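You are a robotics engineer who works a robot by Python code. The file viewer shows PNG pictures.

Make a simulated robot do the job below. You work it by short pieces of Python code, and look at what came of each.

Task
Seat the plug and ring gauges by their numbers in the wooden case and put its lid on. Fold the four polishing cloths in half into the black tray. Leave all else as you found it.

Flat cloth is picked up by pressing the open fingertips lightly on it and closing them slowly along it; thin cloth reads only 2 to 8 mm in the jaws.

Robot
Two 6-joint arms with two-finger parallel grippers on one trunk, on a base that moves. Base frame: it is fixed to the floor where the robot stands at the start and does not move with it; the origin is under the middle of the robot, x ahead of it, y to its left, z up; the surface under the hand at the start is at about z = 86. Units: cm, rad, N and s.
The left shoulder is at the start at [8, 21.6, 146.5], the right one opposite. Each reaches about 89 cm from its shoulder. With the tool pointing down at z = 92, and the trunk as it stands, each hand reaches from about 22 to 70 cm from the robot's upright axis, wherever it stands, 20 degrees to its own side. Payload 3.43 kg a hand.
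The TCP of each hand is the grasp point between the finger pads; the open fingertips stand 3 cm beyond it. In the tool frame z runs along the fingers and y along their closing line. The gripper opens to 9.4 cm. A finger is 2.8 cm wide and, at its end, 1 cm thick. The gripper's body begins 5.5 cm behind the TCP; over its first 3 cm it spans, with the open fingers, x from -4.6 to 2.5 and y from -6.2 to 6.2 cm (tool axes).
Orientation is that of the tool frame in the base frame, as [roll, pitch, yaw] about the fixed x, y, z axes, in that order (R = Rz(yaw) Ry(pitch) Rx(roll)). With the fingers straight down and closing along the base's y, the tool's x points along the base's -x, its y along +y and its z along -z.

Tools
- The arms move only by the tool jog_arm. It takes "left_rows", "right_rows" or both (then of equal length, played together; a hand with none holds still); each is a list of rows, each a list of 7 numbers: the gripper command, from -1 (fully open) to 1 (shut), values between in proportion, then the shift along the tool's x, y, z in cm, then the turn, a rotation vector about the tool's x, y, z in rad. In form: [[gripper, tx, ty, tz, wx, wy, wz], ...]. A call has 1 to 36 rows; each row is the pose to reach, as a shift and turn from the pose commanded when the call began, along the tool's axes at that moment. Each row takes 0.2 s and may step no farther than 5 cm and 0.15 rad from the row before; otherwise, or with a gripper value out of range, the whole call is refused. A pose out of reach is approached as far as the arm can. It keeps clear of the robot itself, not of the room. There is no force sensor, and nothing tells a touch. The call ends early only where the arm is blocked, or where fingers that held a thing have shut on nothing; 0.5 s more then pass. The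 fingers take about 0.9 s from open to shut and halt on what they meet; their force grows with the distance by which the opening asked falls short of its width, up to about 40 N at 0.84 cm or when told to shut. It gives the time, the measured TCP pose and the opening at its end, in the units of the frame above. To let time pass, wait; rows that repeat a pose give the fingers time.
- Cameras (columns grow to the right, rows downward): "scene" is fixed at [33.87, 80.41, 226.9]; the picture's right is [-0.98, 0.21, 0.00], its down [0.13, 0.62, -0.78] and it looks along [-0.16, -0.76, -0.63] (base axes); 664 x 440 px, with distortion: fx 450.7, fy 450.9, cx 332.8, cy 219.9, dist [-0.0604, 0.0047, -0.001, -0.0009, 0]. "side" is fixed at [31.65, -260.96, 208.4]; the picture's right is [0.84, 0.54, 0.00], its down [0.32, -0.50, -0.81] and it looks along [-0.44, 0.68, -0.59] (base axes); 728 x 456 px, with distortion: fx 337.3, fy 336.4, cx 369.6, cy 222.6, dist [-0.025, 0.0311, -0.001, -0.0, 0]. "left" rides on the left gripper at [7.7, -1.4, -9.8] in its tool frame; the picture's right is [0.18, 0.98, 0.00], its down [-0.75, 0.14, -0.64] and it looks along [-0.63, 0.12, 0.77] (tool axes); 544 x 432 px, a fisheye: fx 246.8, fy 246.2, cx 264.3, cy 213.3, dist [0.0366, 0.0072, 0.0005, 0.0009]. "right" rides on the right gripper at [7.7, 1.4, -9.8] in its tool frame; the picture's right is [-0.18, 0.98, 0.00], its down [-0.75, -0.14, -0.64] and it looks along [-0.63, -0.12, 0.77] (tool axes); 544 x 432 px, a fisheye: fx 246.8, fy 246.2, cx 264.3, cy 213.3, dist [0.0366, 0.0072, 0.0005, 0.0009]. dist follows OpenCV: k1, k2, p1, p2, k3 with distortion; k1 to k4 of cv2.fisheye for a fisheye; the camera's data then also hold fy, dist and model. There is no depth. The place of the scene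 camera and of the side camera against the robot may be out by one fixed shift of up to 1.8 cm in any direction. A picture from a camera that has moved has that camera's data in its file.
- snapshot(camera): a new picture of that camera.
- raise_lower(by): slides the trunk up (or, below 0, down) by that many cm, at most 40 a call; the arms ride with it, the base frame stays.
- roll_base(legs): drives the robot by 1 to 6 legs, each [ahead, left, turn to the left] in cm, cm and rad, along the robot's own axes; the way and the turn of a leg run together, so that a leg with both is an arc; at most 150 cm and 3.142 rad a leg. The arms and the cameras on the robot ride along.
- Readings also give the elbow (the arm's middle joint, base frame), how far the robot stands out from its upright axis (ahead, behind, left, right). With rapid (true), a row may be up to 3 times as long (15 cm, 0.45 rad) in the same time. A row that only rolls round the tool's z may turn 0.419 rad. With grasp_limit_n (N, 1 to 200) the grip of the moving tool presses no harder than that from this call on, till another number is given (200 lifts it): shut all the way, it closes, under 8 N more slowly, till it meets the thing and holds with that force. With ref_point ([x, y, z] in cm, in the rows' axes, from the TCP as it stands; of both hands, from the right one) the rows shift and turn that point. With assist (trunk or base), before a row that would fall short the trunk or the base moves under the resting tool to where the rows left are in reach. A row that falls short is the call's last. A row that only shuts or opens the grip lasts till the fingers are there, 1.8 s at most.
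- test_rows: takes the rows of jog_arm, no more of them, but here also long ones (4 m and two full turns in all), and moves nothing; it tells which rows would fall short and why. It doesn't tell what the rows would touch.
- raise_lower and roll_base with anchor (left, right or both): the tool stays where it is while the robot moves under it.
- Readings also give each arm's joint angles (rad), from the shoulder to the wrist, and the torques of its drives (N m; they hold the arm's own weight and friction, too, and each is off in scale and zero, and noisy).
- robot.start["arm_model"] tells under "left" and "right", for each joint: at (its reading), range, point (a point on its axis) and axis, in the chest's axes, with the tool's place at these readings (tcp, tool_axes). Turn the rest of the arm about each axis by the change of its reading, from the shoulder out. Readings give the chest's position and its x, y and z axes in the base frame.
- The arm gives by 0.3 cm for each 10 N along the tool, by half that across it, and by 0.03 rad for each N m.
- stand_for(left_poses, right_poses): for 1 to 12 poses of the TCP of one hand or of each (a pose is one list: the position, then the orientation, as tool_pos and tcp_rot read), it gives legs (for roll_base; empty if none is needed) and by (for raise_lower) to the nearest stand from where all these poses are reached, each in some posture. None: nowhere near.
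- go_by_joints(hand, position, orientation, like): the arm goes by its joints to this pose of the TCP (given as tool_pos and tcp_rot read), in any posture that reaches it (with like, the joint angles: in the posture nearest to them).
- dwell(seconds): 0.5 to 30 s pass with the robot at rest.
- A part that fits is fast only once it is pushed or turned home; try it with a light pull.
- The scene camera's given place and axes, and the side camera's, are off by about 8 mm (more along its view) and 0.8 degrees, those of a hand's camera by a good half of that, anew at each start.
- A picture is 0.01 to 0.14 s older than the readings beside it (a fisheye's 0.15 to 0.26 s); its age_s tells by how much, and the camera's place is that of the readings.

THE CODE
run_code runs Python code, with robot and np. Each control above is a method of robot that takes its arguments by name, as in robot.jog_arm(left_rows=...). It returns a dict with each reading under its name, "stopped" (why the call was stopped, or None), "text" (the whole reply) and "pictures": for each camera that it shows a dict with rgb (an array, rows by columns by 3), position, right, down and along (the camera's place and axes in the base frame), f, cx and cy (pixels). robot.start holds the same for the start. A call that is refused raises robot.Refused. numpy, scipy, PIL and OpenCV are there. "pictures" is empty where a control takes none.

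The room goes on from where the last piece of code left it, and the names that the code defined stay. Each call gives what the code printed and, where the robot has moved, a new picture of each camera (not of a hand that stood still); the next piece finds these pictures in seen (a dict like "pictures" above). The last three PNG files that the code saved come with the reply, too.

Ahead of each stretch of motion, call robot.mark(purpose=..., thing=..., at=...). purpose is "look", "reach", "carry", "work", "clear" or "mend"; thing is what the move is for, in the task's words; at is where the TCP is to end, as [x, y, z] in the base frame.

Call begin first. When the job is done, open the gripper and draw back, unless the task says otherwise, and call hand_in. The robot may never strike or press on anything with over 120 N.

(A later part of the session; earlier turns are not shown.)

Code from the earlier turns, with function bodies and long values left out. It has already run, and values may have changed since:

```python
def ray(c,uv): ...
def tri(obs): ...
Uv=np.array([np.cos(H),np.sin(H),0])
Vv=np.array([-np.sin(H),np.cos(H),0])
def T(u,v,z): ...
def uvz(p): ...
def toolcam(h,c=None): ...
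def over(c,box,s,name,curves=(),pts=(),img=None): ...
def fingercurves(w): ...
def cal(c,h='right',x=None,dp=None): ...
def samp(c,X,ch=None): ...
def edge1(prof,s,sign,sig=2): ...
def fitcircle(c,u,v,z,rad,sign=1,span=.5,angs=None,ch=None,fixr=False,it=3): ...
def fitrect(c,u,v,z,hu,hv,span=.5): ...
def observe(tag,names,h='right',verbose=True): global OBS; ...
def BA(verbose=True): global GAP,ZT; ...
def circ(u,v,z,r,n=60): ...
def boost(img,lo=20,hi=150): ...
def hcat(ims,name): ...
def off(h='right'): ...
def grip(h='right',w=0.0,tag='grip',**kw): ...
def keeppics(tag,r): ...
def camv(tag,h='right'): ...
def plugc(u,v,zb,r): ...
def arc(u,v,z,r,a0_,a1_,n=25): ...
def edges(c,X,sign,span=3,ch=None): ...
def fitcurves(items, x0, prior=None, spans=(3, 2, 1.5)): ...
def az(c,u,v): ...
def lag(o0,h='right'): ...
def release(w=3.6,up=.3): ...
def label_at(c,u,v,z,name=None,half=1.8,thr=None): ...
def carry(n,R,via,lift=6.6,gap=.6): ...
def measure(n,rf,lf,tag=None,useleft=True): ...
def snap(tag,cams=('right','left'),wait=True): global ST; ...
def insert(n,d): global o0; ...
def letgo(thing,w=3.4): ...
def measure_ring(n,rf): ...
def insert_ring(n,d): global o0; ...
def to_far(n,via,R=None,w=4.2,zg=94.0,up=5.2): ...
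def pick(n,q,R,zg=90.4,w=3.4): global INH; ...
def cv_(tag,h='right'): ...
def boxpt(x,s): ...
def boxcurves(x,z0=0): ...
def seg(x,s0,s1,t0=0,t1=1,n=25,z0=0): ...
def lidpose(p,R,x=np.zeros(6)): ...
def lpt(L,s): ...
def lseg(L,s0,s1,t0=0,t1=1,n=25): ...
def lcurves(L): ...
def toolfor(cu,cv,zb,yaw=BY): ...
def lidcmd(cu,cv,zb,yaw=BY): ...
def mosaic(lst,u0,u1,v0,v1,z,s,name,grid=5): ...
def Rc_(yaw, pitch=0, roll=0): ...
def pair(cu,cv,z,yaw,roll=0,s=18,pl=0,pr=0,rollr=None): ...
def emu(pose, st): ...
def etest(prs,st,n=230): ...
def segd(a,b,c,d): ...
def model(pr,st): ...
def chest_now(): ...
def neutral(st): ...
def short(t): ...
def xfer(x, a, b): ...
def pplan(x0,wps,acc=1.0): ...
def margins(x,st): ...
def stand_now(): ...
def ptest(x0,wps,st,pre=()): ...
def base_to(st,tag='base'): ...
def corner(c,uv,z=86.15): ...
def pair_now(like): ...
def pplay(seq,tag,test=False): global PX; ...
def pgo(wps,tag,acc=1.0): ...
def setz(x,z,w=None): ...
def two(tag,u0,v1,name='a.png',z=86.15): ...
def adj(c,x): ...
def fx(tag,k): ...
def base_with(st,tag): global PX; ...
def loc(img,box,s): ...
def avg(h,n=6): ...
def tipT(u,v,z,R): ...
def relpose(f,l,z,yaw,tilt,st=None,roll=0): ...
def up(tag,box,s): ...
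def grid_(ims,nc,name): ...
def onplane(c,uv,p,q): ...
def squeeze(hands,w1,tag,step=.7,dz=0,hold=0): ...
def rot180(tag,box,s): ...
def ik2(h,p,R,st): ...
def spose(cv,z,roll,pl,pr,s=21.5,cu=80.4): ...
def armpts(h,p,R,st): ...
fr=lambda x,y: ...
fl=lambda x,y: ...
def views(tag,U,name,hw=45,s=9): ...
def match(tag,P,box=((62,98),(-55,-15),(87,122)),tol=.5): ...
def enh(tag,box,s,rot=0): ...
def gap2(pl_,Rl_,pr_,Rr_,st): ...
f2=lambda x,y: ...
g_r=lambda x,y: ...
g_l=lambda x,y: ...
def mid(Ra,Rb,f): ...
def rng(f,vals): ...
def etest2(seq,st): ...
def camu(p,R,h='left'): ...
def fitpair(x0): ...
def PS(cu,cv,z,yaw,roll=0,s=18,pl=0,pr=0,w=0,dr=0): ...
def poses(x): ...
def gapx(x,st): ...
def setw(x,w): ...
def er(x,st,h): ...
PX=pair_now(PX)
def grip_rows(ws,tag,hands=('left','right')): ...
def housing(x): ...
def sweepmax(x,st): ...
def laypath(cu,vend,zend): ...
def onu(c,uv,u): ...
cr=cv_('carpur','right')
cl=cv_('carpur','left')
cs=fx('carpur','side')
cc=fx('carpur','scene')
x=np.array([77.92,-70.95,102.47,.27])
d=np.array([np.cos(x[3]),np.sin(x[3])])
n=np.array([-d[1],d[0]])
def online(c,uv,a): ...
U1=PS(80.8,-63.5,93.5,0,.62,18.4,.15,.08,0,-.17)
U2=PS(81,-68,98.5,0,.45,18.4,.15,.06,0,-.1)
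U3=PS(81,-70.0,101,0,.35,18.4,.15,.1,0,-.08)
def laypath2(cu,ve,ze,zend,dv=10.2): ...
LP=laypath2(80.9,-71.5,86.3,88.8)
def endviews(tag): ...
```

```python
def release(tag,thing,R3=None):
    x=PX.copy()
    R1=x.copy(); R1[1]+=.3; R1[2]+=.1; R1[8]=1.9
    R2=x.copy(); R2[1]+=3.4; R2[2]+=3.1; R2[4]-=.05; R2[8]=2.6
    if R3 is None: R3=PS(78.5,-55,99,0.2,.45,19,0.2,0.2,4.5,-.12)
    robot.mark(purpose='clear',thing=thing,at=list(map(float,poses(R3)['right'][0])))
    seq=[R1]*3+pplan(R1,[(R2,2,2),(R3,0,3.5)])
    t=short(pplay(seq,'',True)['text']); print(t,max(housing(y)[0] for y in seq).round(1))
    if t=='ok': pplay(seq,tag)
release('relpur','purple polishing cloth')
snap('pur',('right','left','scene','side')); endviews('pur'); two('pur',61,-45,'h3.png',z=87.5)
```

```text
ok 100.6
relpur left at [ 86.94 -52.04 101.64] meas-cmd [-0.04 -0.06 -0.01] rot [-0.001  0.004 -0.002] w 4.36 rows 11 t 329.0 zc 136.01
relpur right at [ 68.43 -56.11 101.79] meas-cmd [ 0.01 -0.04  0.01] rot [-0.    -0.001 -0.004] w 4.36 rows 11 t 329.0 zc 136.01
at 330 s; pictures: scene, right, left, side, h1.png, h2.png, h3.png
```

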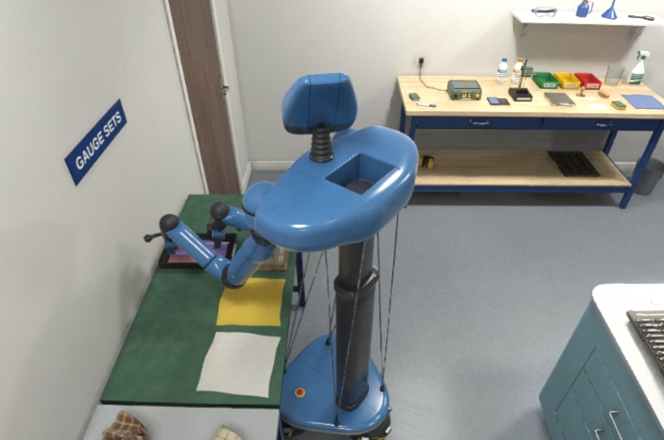

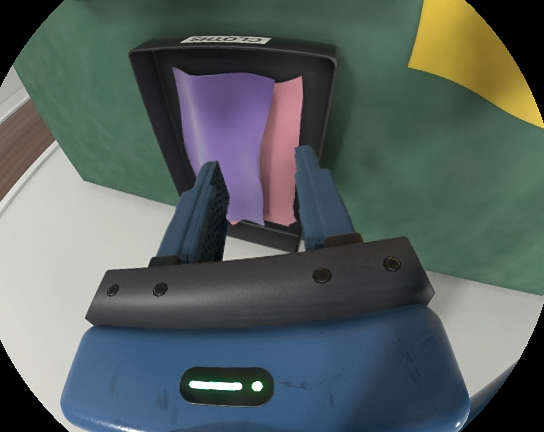

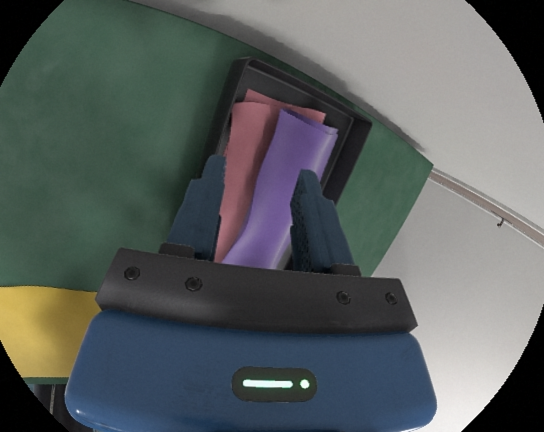

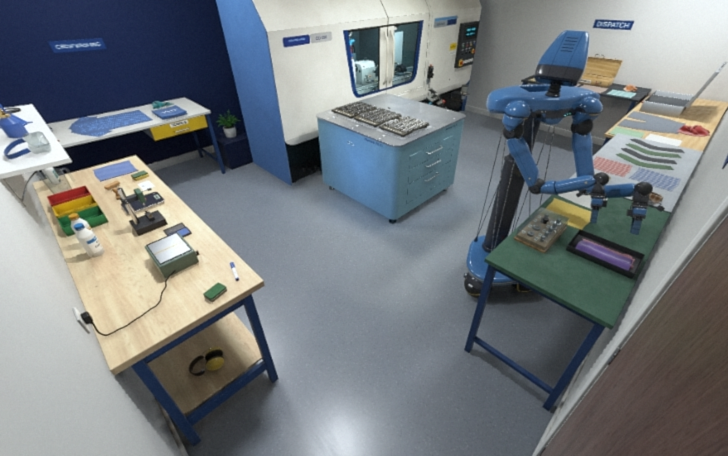

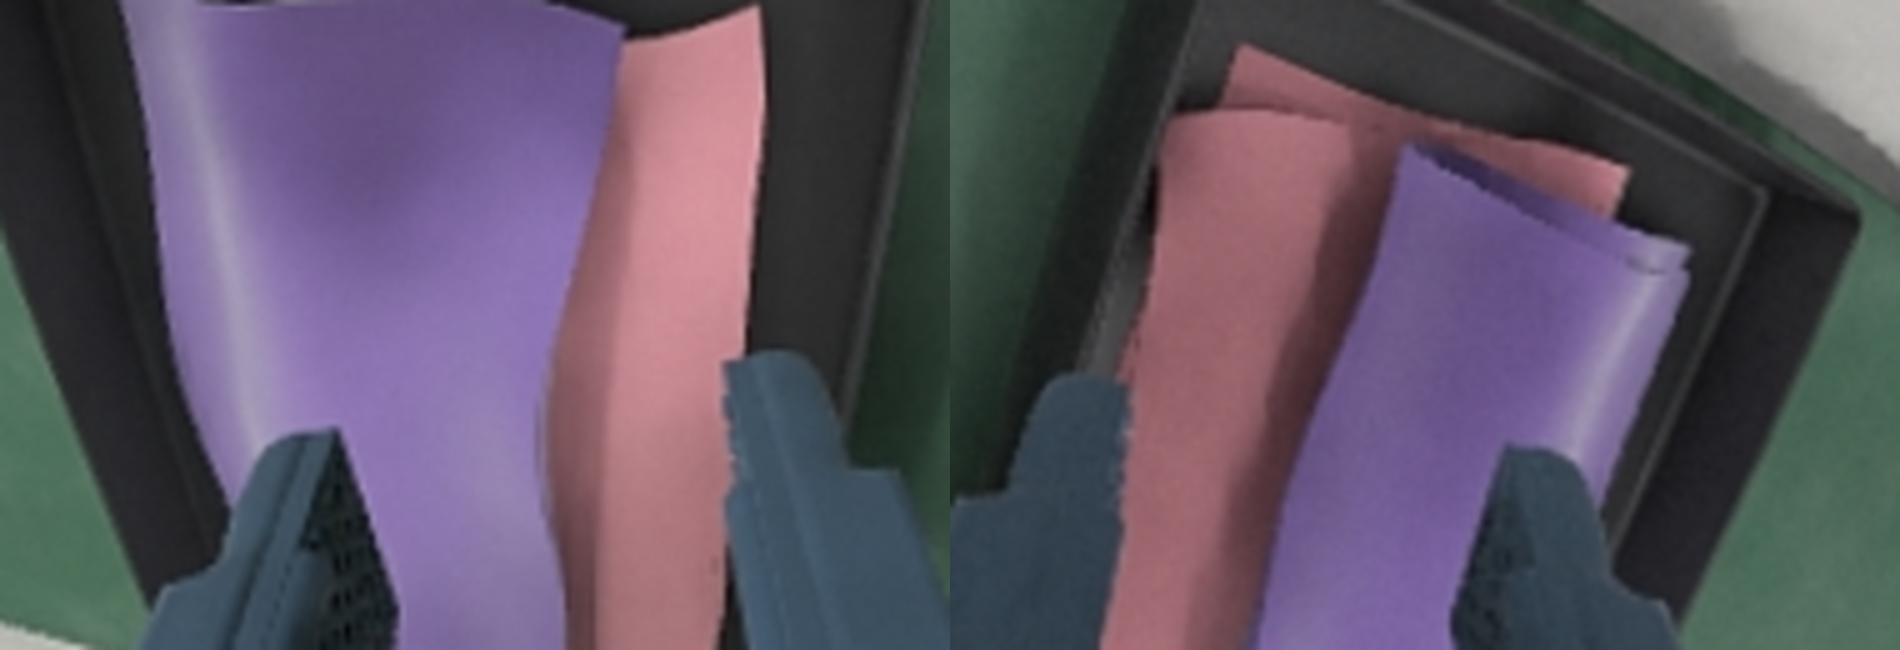

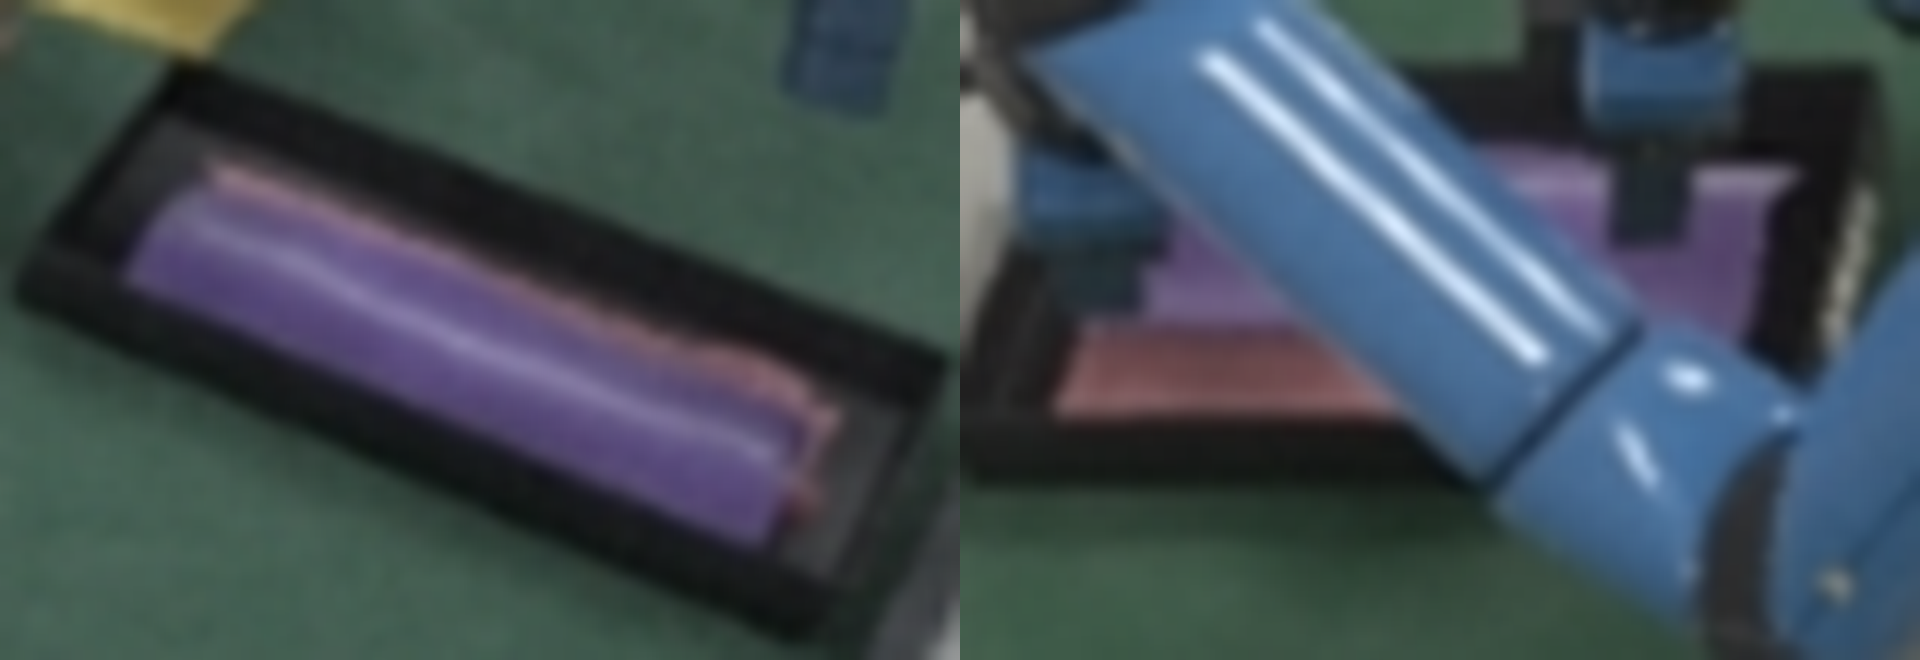

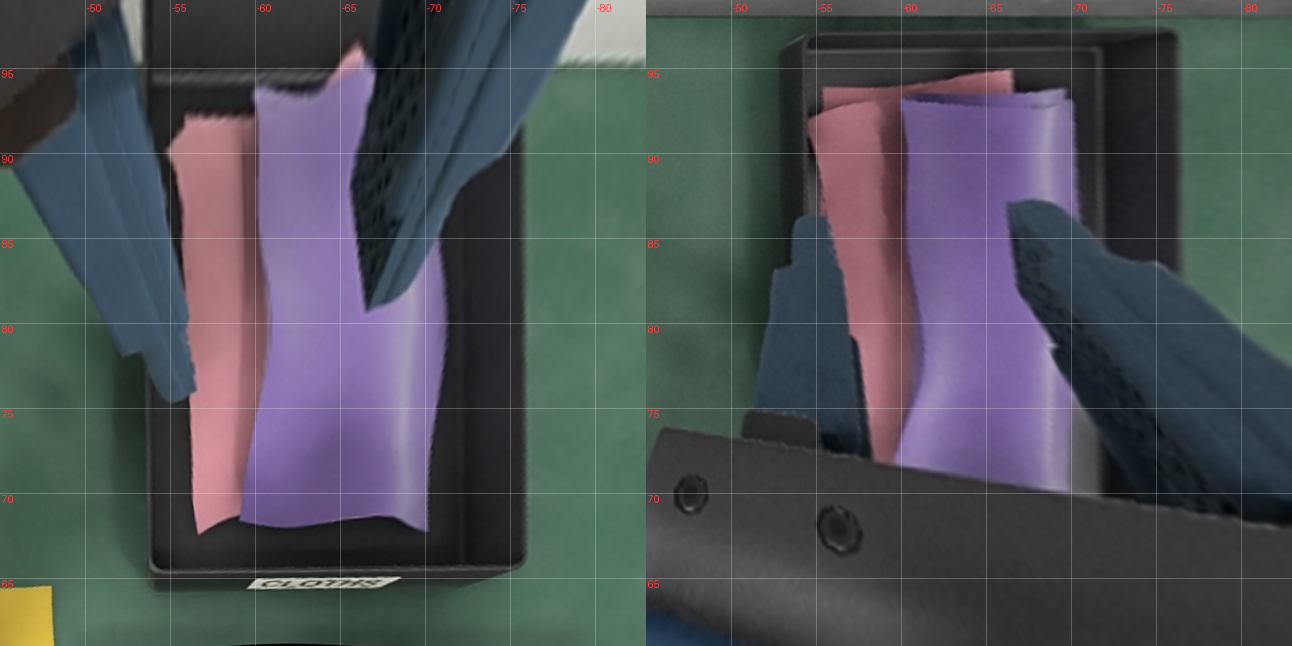

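```python
cr=cv_('pur','right'); cl=cv_('pur','left'); cs=fx('pur','side'); cc=fx('pur','scene')
print('near end',[onu(cr,p,68.4)[1:].round(1).tolist() for p in ((173,67),(182,72),(190,75.5),(205,75),(225,73),(245,72.5),(262,75),(274,80))])
f_l=lambda x,y:(190+(x-950)/5-.5,80+y/5-.5)
print('far end',[onu(cl,f_l(*p),92.9)[1:].round(1).tolist() for p in ((1688,272),(1650,272),(1590,246),(1500,198),(1405,143))])
for nm,o in (('far fold',[(cl,f_l(1405,143)),(cr,(263.5,222))]),('far hump',[(cl,f_l(1625,266)),(cr,(232,224))]),('far hump s',[(cl,f_l(1640,271)),(cs,(565+780/12-.5,225+455/12-.5))]),('near fold',[(cr,(274,80)),(cc,(160+(1745-960)/12-.5,228+345/12-.5))])):
    X,e=tri(o); print(nm,uvz(X).round(1),e)
SY=(-4,-35,0,136)
for s_ in (SY,(-6,-35,0,136),(-8,-30,-.2,136),(-6,-24,-.3,136)):
    x=PS(52.3,-35.3,85.86,np.pi/2,0,18.5); print(s_,gapx(x,s_),er(x,s_,'left')[1].round(2),er(x,s_,'right')[1].round(2))
```

```text
near end [[-71.1, 86.0], [-69.1, 87.4], [-67.6, 88.2], [-66.1, 87.9], [-64.2, 87.1], [-62.3, 86.6], [-60.5, 86.7], [-59.1, 87.5]]
far end [[-65.0, 92.2], [-74.0, 82.1], [-72.1, 81.1], [-63.5, 86.9], [-56.6, 92.8]]
far fold [ 93.2 -60.1  87.3] [0.01, 0.01]
far hump [ 92.5 -65.   89.8] [0.3, 0.3]
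far hump s [ 92.5 -65.8  89.9] [0.07, 0.07]
near fold [ 67.7 -58.8  88.9] [0.08, 0.08]
(-4, -35, 0, 136) ([0.0, 0.0], np.float64(18.5)) [-0.26  0.43  0.    1.41 -0.   -1.84 -1.32] [-0.24  0.42  0.    1.42  0.   -1.84 -1.33]
(-6, -35, 0, 136) ([0.0, 0.0], np.float64(18.5)) [-0.25  0.48  0.    1.32 -0.   -1.8  -1.33] [-0.23  0.48  0.    1.33  0.   -1.81 -1.34]
(-8, -30, -0.2, 136) ([0.0, 0.0], np.float64(18.5)) [-0.11  0.45  0.    1.38 -0.   -1.83 -1.26] [-0.34  0.67  0.    1.    0.   -1.67 -1.43]
(-6, -24, -0.3, 136) ([0.0, 0.0], np.float64(18.5)) [-0.13  0.39  0.    1.47 -0.   -1.86 -1.14] [-0.34  0.66  0.    1.02  0.   -1.68 -1.53]
at 330 s; pictures: none, as the robot has not moved
```

```python
P1=PS(81.0,-64.3,92.5,0.07,.33,18.6,.16,.1,0,-.18); P2=PS(81.0,-66.2,87.5,0.07,.3,18.6,.16,.08,0,-.18)
print(gapx(P1,stand_now()),gapx(P2,stand_now()),housing(P2).round(1))
robot.mark(purpose='work',thing='pink and purple polishing cloths',at=list(map(float,poses(P2)['right'][0])))
ok=pgo([(P1,3,3.5),(P2,0,1.5)],'press1')
snap('press1',('right','left','scene','side')); endviews('press1')
```

```text
([0.0, 0.0], np.float64(14.3)) ([0.0, 0.0], np.float64(14.2)) [100.  -57.7 104. ]
press1 left at [ 89.67 -64.83  90.31] meas-cmd [-0.07 -0.12 -0.02] rot [-0.005  0.001  0.001] w 0.0 rows 10 t 332.7 zc 136.01
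press1 right at [ 71.55 -66.48  91.  ] meas-cmd [0.09 0.03 0.53] rot [-0.008 -0.004  0.002] w 0.0 rows 10 t 332.7 zc 136.01
at 333 s; pictures: scene, right, left, side, h1.png, h2.png
```

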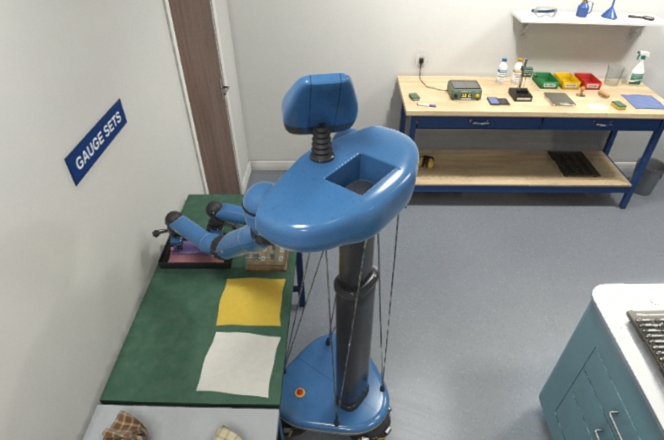

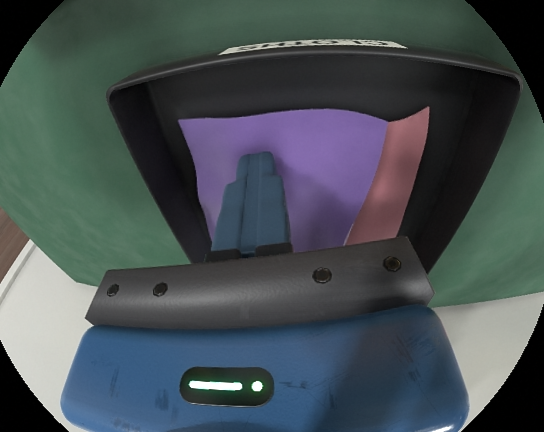

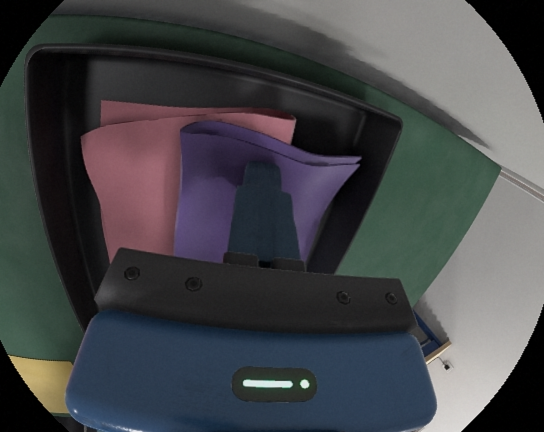

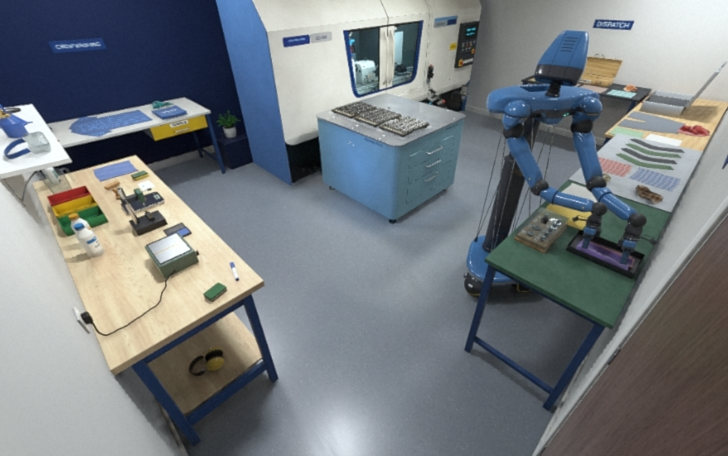

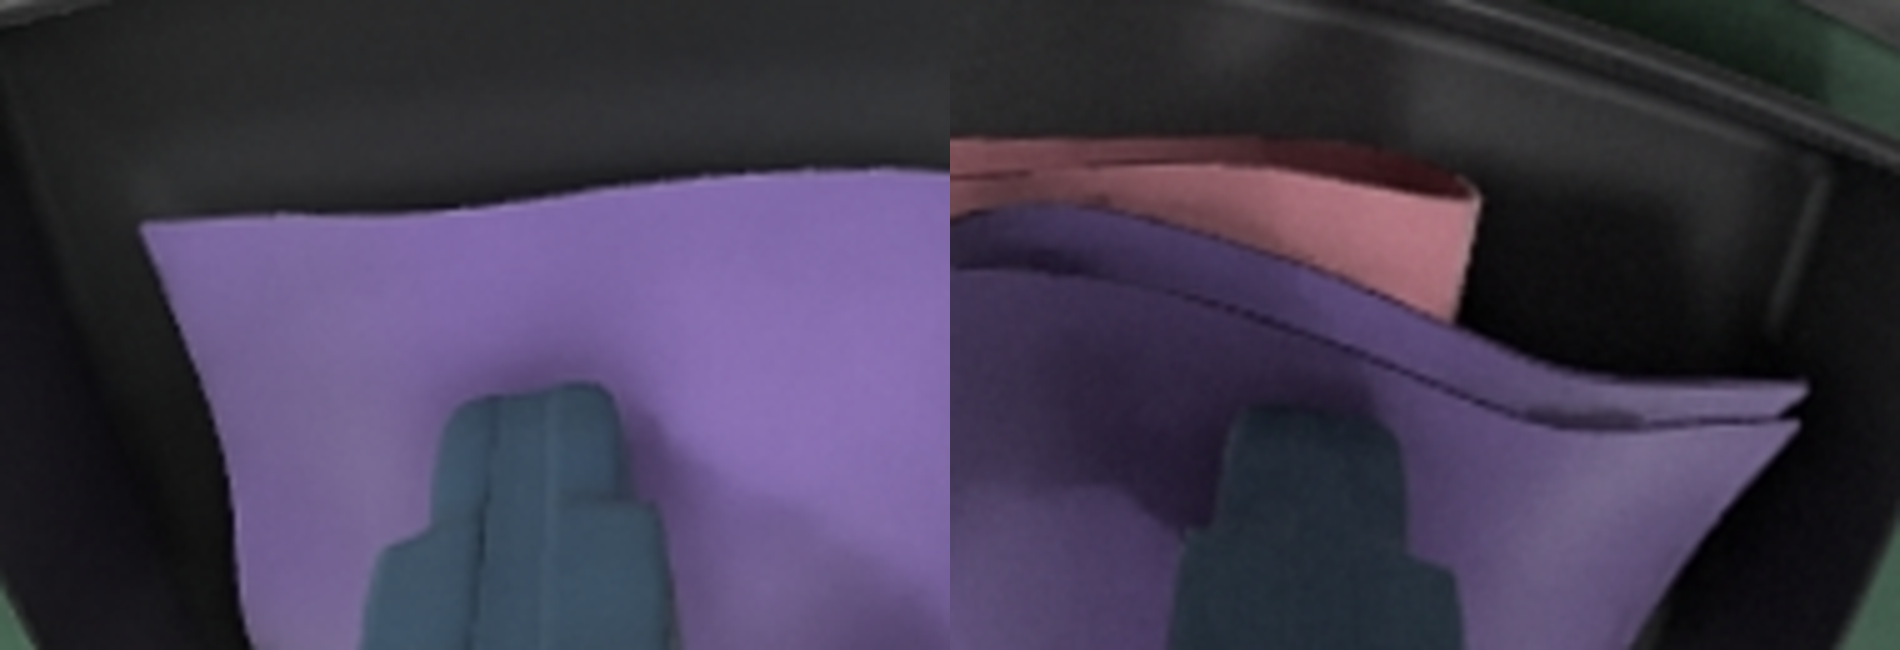

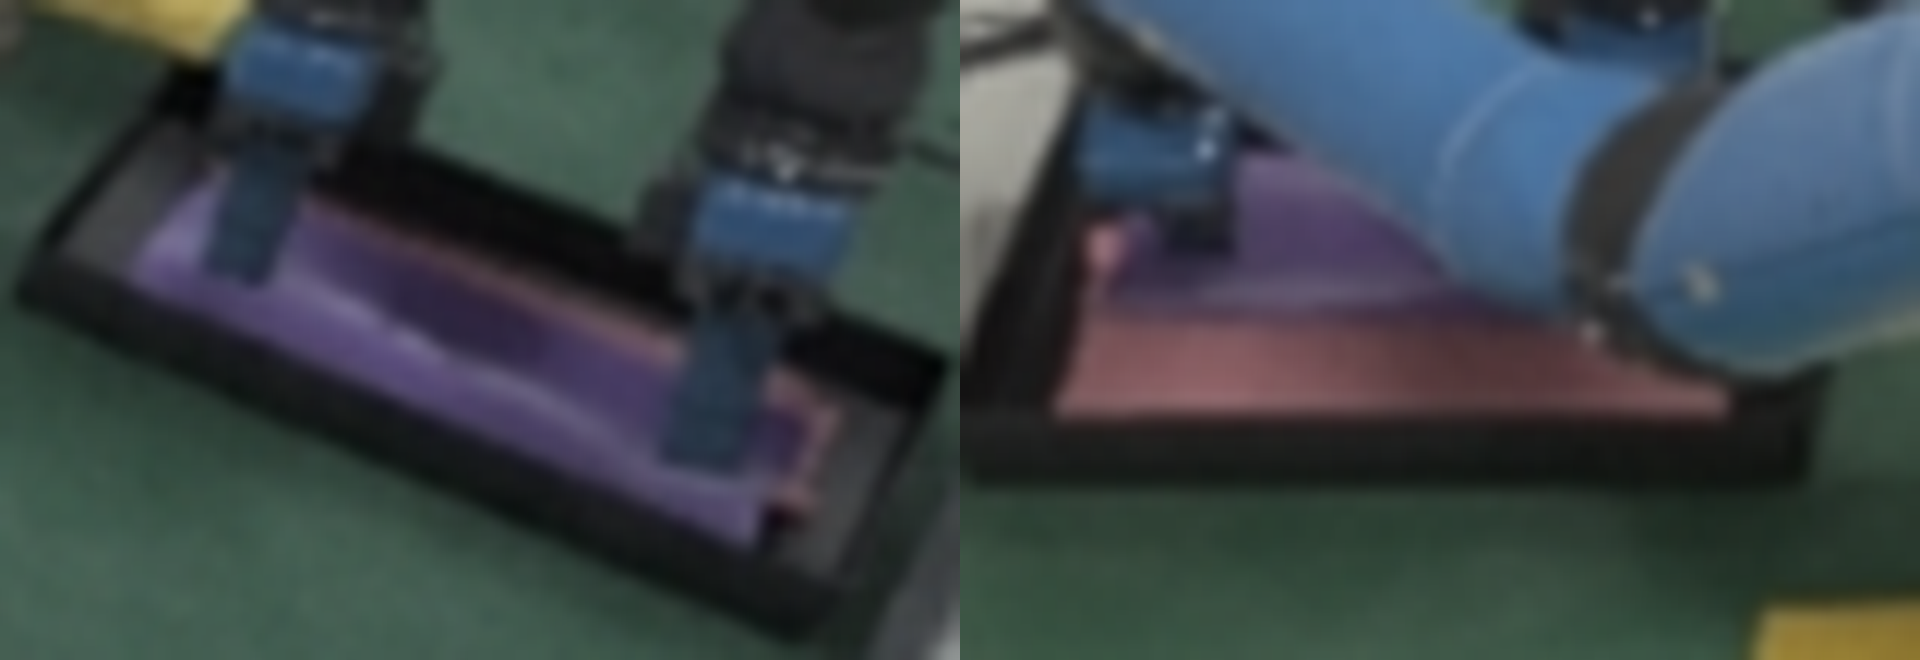

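```python
Q1=PS(80.8,-65.3,91,0.08,.3,18.6,.16,.08,0,-.15); Q2=PS(77,-59,100,0.4,.25,18.6,.1,.1,6.3,-.05)
robot.mark(purpose='clear',thing='pink and purple polishing cloths',at=list(map(float,poses(Q2)['right'][0])))
ok=pgo([(Q1,3,2.5),(Q2,0,4)],'uppress')
snap('pur2',('right','left','scene','side')); two('pur2',61,-45,'h3.png',z=87.5)
grid_([up('pur2_side',(565,225,645,280),12),up('pur2_scene',(160,228,240,283),12)],2,'h2.png')
grid_([up('pur2_right',(140,20,380,260),4),up('pur2_left',(170,30,410,270),4)],2,'h1.png')
```

```text
uppress left at [ 84.99 -54.81 102.98] meas-cmd [-0.01  0.    0.09] rot [-0.002 -0.004  0.004] w 6.32 rows 8 t 335.9 zc 136.01
uppress right at [ 67.94 -62.19 102.94] meas-cmd [ 0.02 -0.    0.01] rot [-0.002  0.004  0.001] w 6.3 rows 8 t 335.9 zc 136.01
at 336 s; pictures: scene, right, left, side, h3.png, h2.png, h1.png
```

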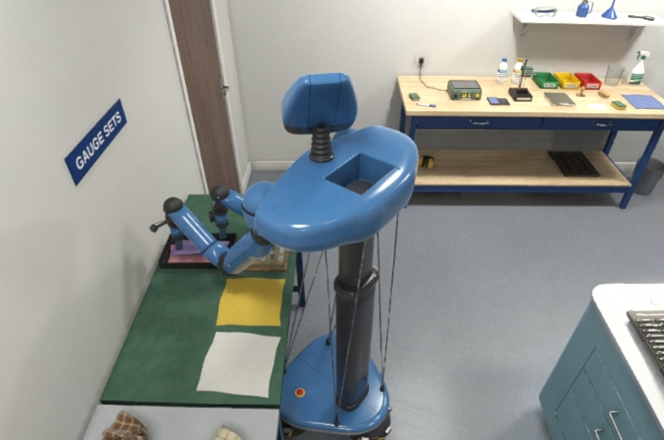

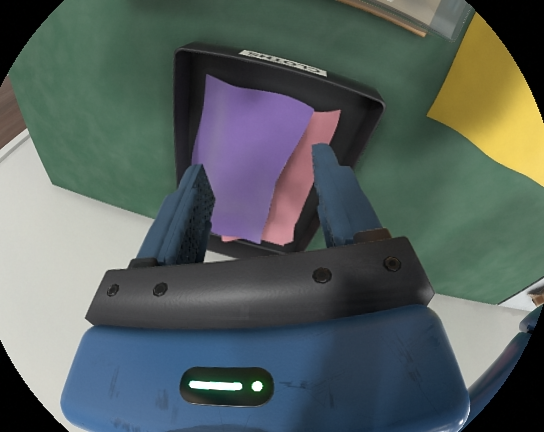

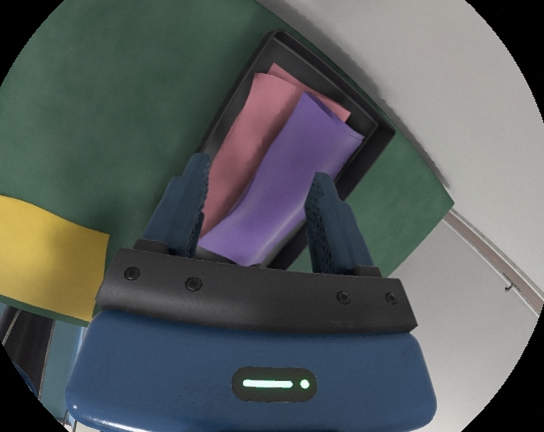

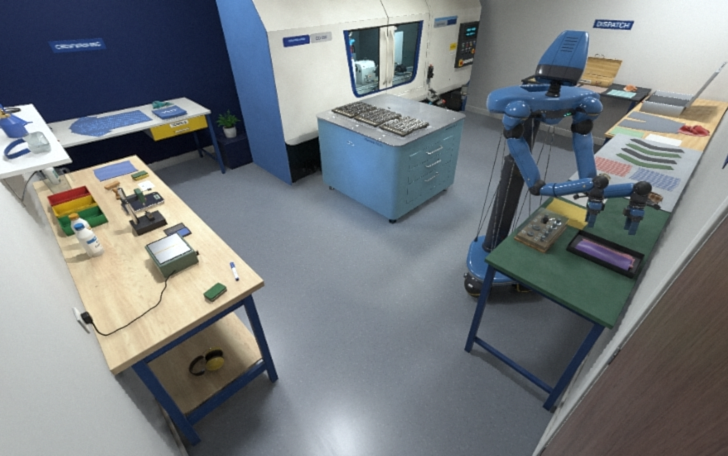

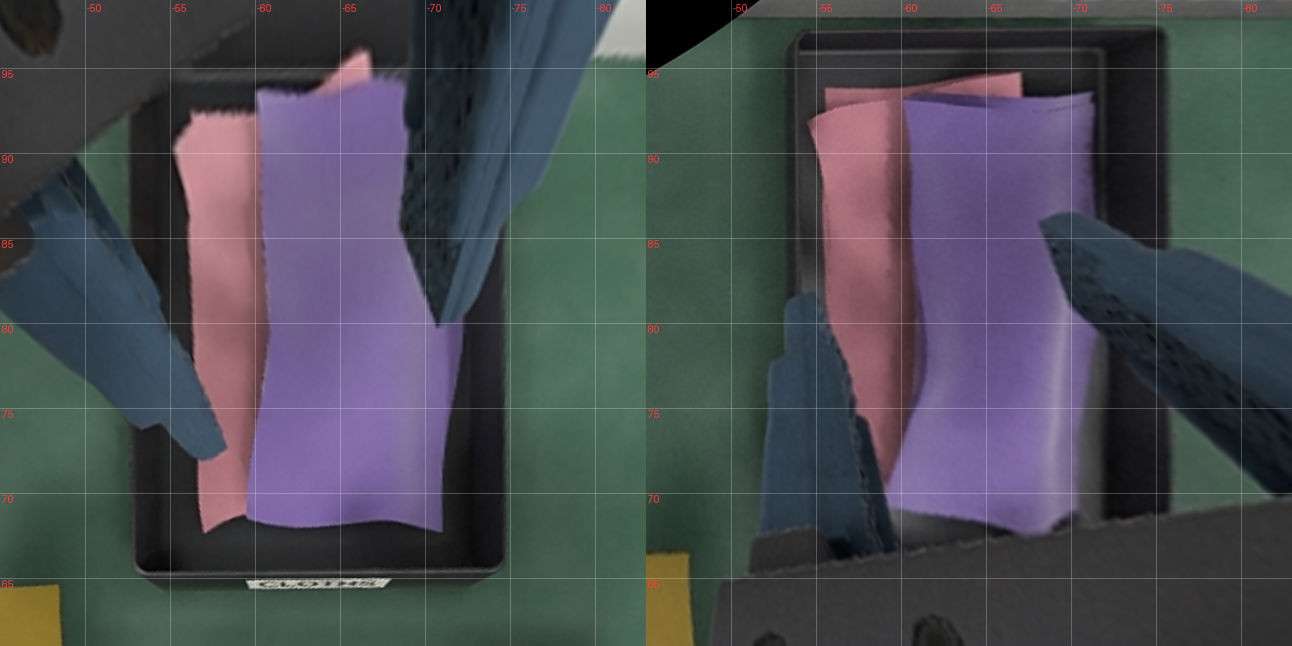

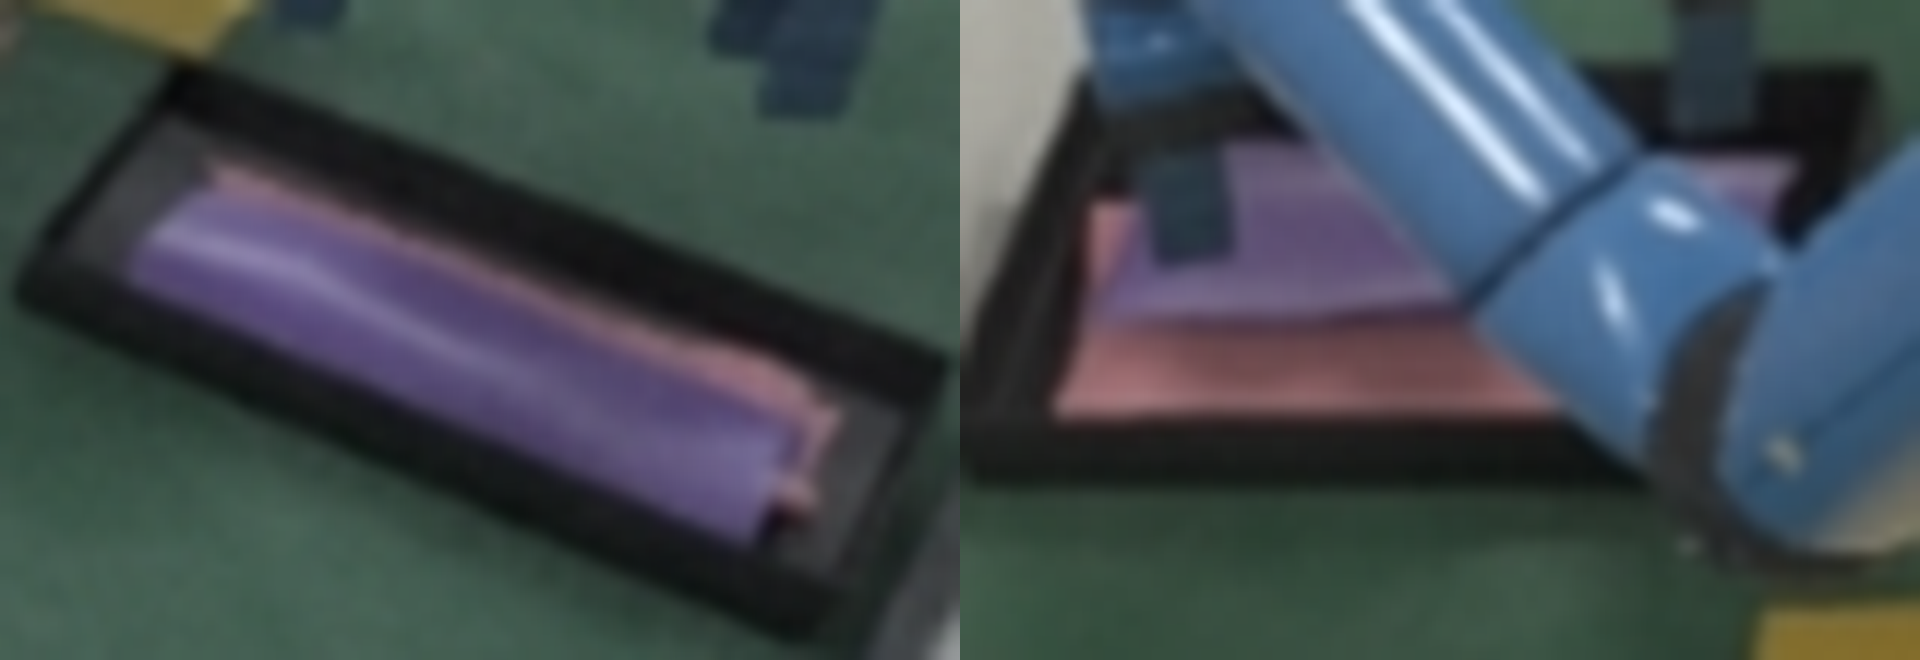

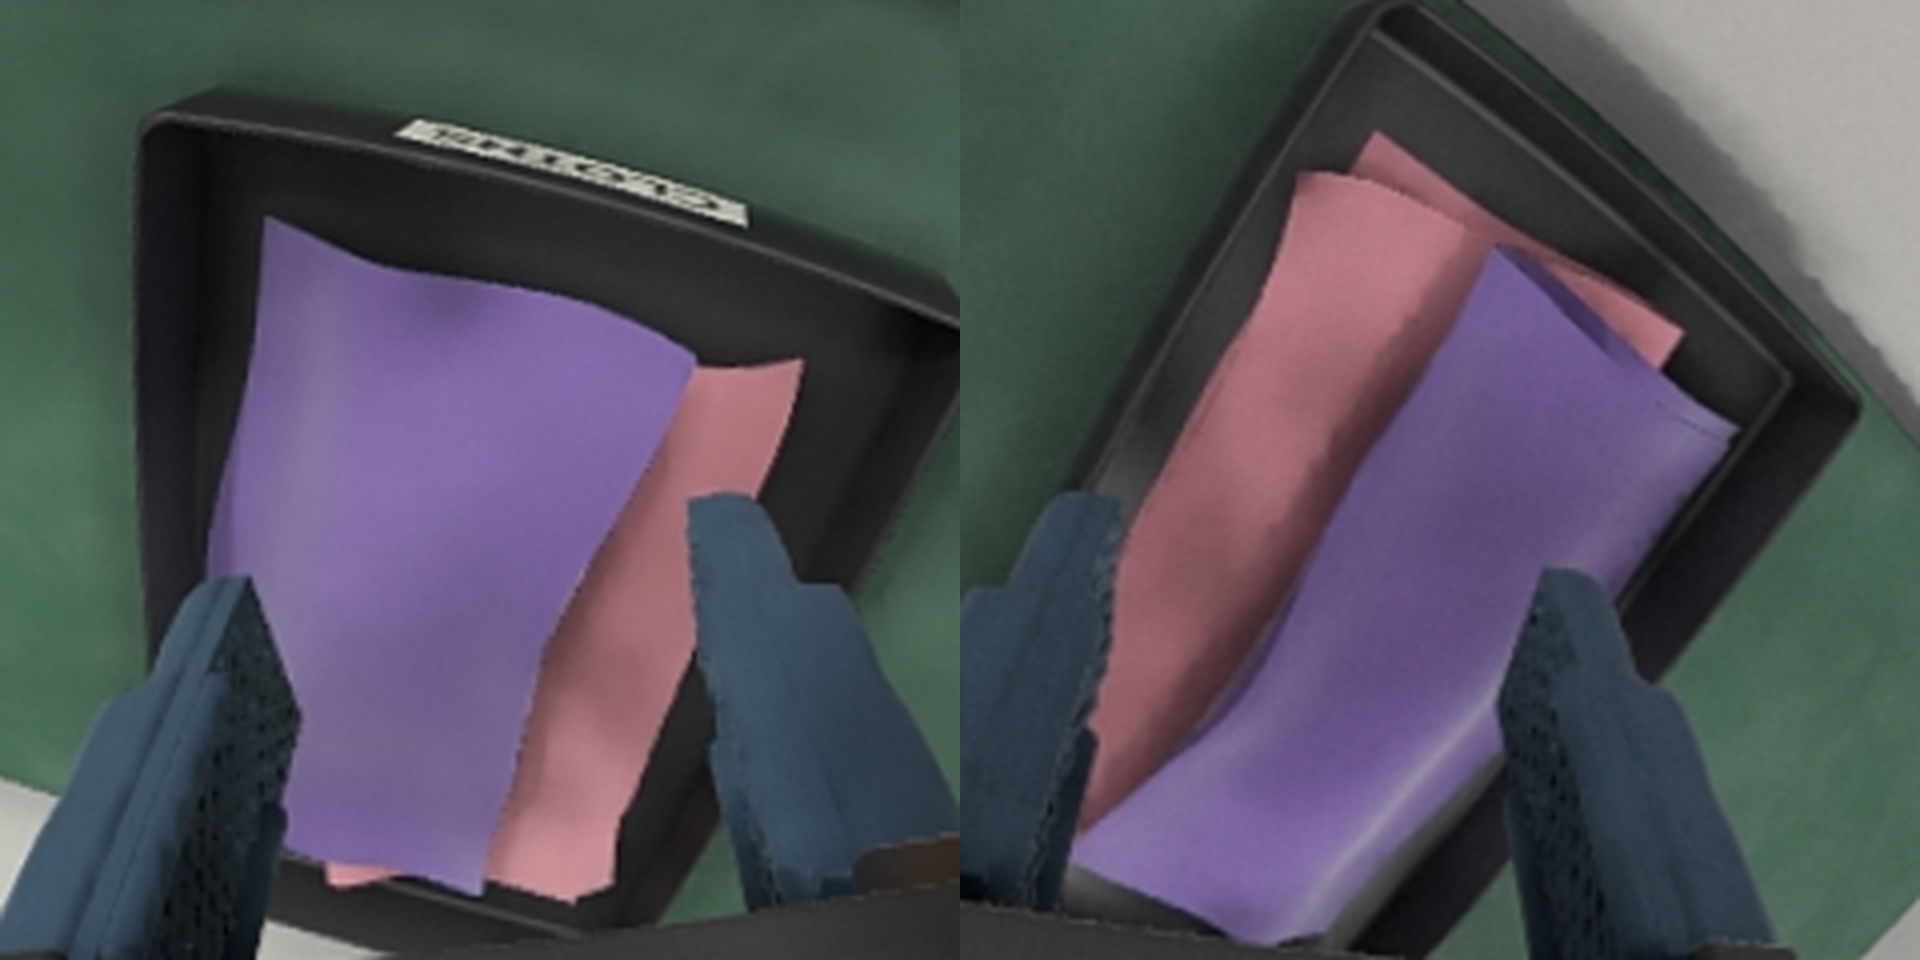

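```python
SY=(-5,-35,0,136)
pre=PS(52.4,-35.4,90.5,np.pi/2,0,18.5,0,0,6.3)
robot.mark(purpose='reach',thing='yellow polishing cloth',at=list(map(float,poses(setz(pre,85.9))['right'][0])))
if base_with(SY,'toSY'):
    ok=pgo([(pre,0,4)],'preyel')
snap('preyel'); two('preyel',33.5,-16.5,'h1.png')
```

```text
stand [ -5.379 -34.875   0.005 136.01 ] t 339.1 [69.0, 40.0, 38.0, 36.0]
PX [ 54.57 -19.56 100.1    1.05   0.25  18.54   0.1    0.1    6.3   -0.05]
preyel left at [ 52.49 -26.22  93.46] meas-cmd [ 0.09 -0.07 -0.04] rot [ 0.002 -0.002  0.002] w 6.32 rows 9 t 341.3 zc 136.01
preyel right at [ 52.48 -44.63  93.41] meas-cmd [ 0.08  0.02 -0.09] rot [-0.002  0.    -0.002] w 6.3 rows 9 t 341.3 zc 136.01
at 342 s; pictures: scene, right, left, side, h1.png
```

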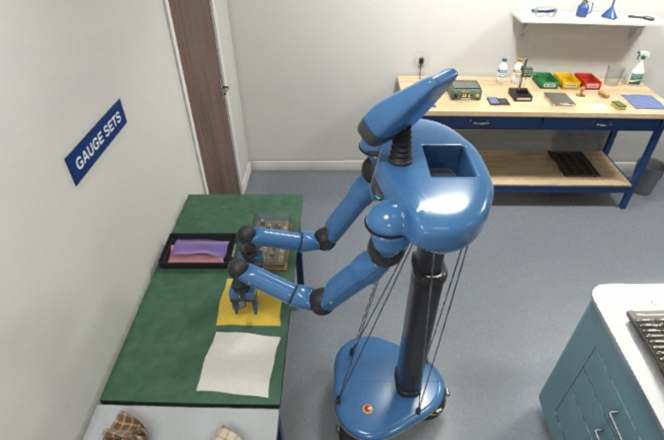

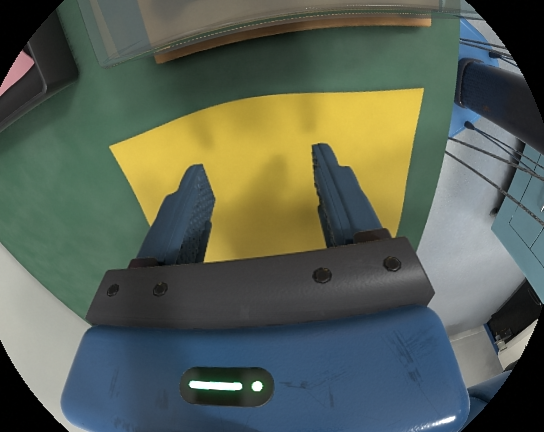

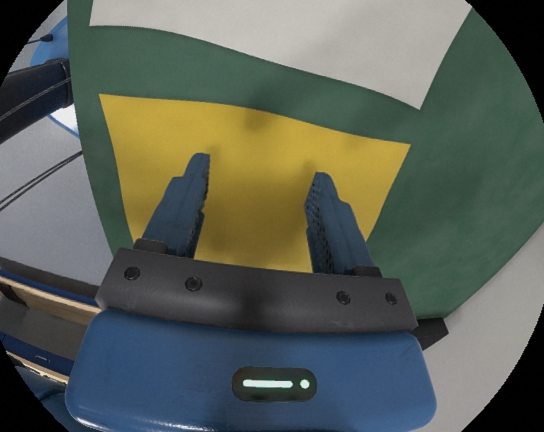

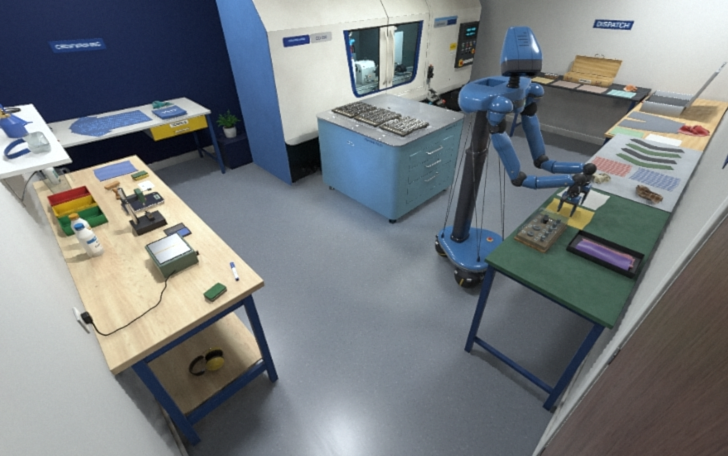

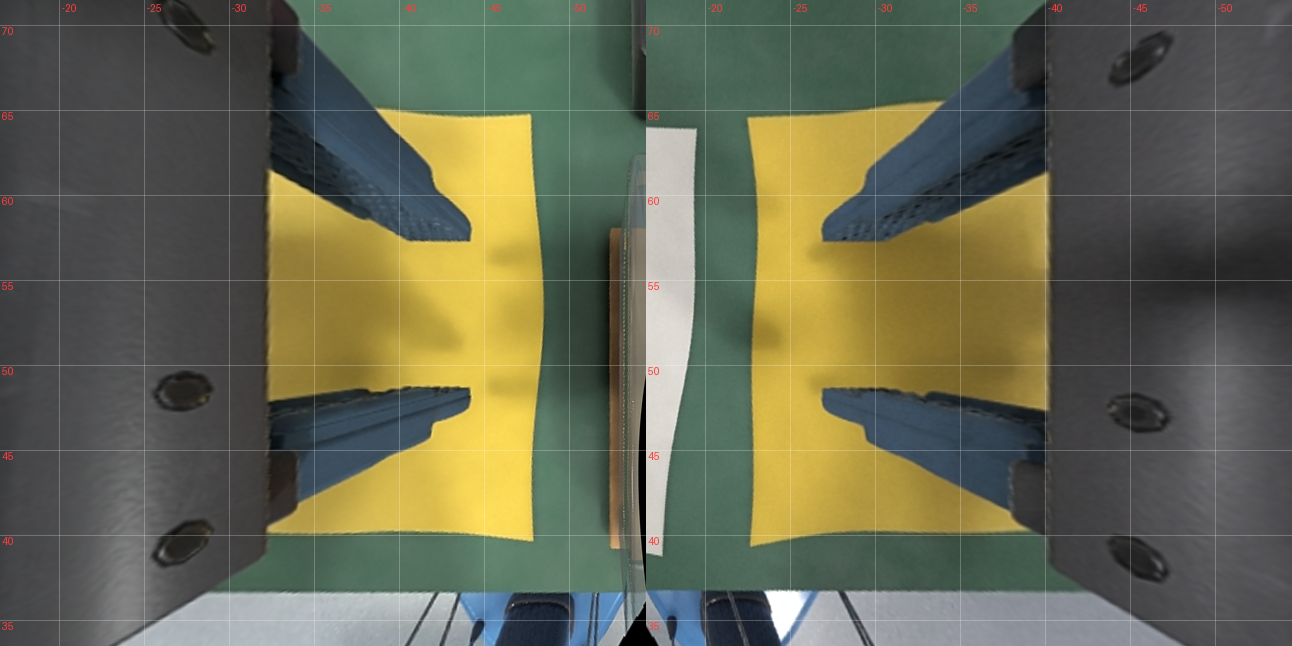

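```python
pin=PS(52.2,-35.43,85.86,np.pi/2,0,18.5,0,0,6.3)
robot.mark(purpose='reach',thing='yellow polishing cloth',at=list(map(float,poses(pin)['right'][0])))
ok=pgo([(setz(pin,87),1,3),(pin,0,1.5)],'dyel')
robot.mark(purpose='work',thing='yellow polishing cloth',at=list(map(float,poses(pin)['right'][0])))
grip_rows([5.55,4.8,4.05,3.3,2.55,1.8,0],'shutyel')
snap('pinyel'); two('pinyel',33.5,-16.5,'h1.png')
grid_([up('pinyel_'+h,(170,90,370,240),4) for h in ('right','left')],2,'h2.png')
```

```text
dyel left at [ 52.25 -26.19  89.16] meas-cmd [ 0.05 -0.01  0.3 ] rot [ 0.001 -0.004  0.002] w 6.3 rows 4 t 342.8 zc 136.05
dyel right at [ 52.26 -44.65  89.15] meas-cmd [0.06 0.03 0.29] rot [-0.    -0.002 -0.002] w 6.28 rows 4 t 342.8 zc 136.05
shutyel left at [ 52.27 -26.29  89.16] meas-cmd [ 0.07 -0.11  0.29] rot [-0.006 -0.004 -0.004] w 0.25 rows 7 t 346.2 zc 136.01
shutyel right at [ 52.25 -44.57  89.16] meas-cmd [0.05 0.11 0.29] rot [ 0.005 -0.003 -0.001] w 0.25 rows 7 t 346.2 zc 136.01
at 347 s; pictures: scene, right, left, side, h1.png, h2.png
```

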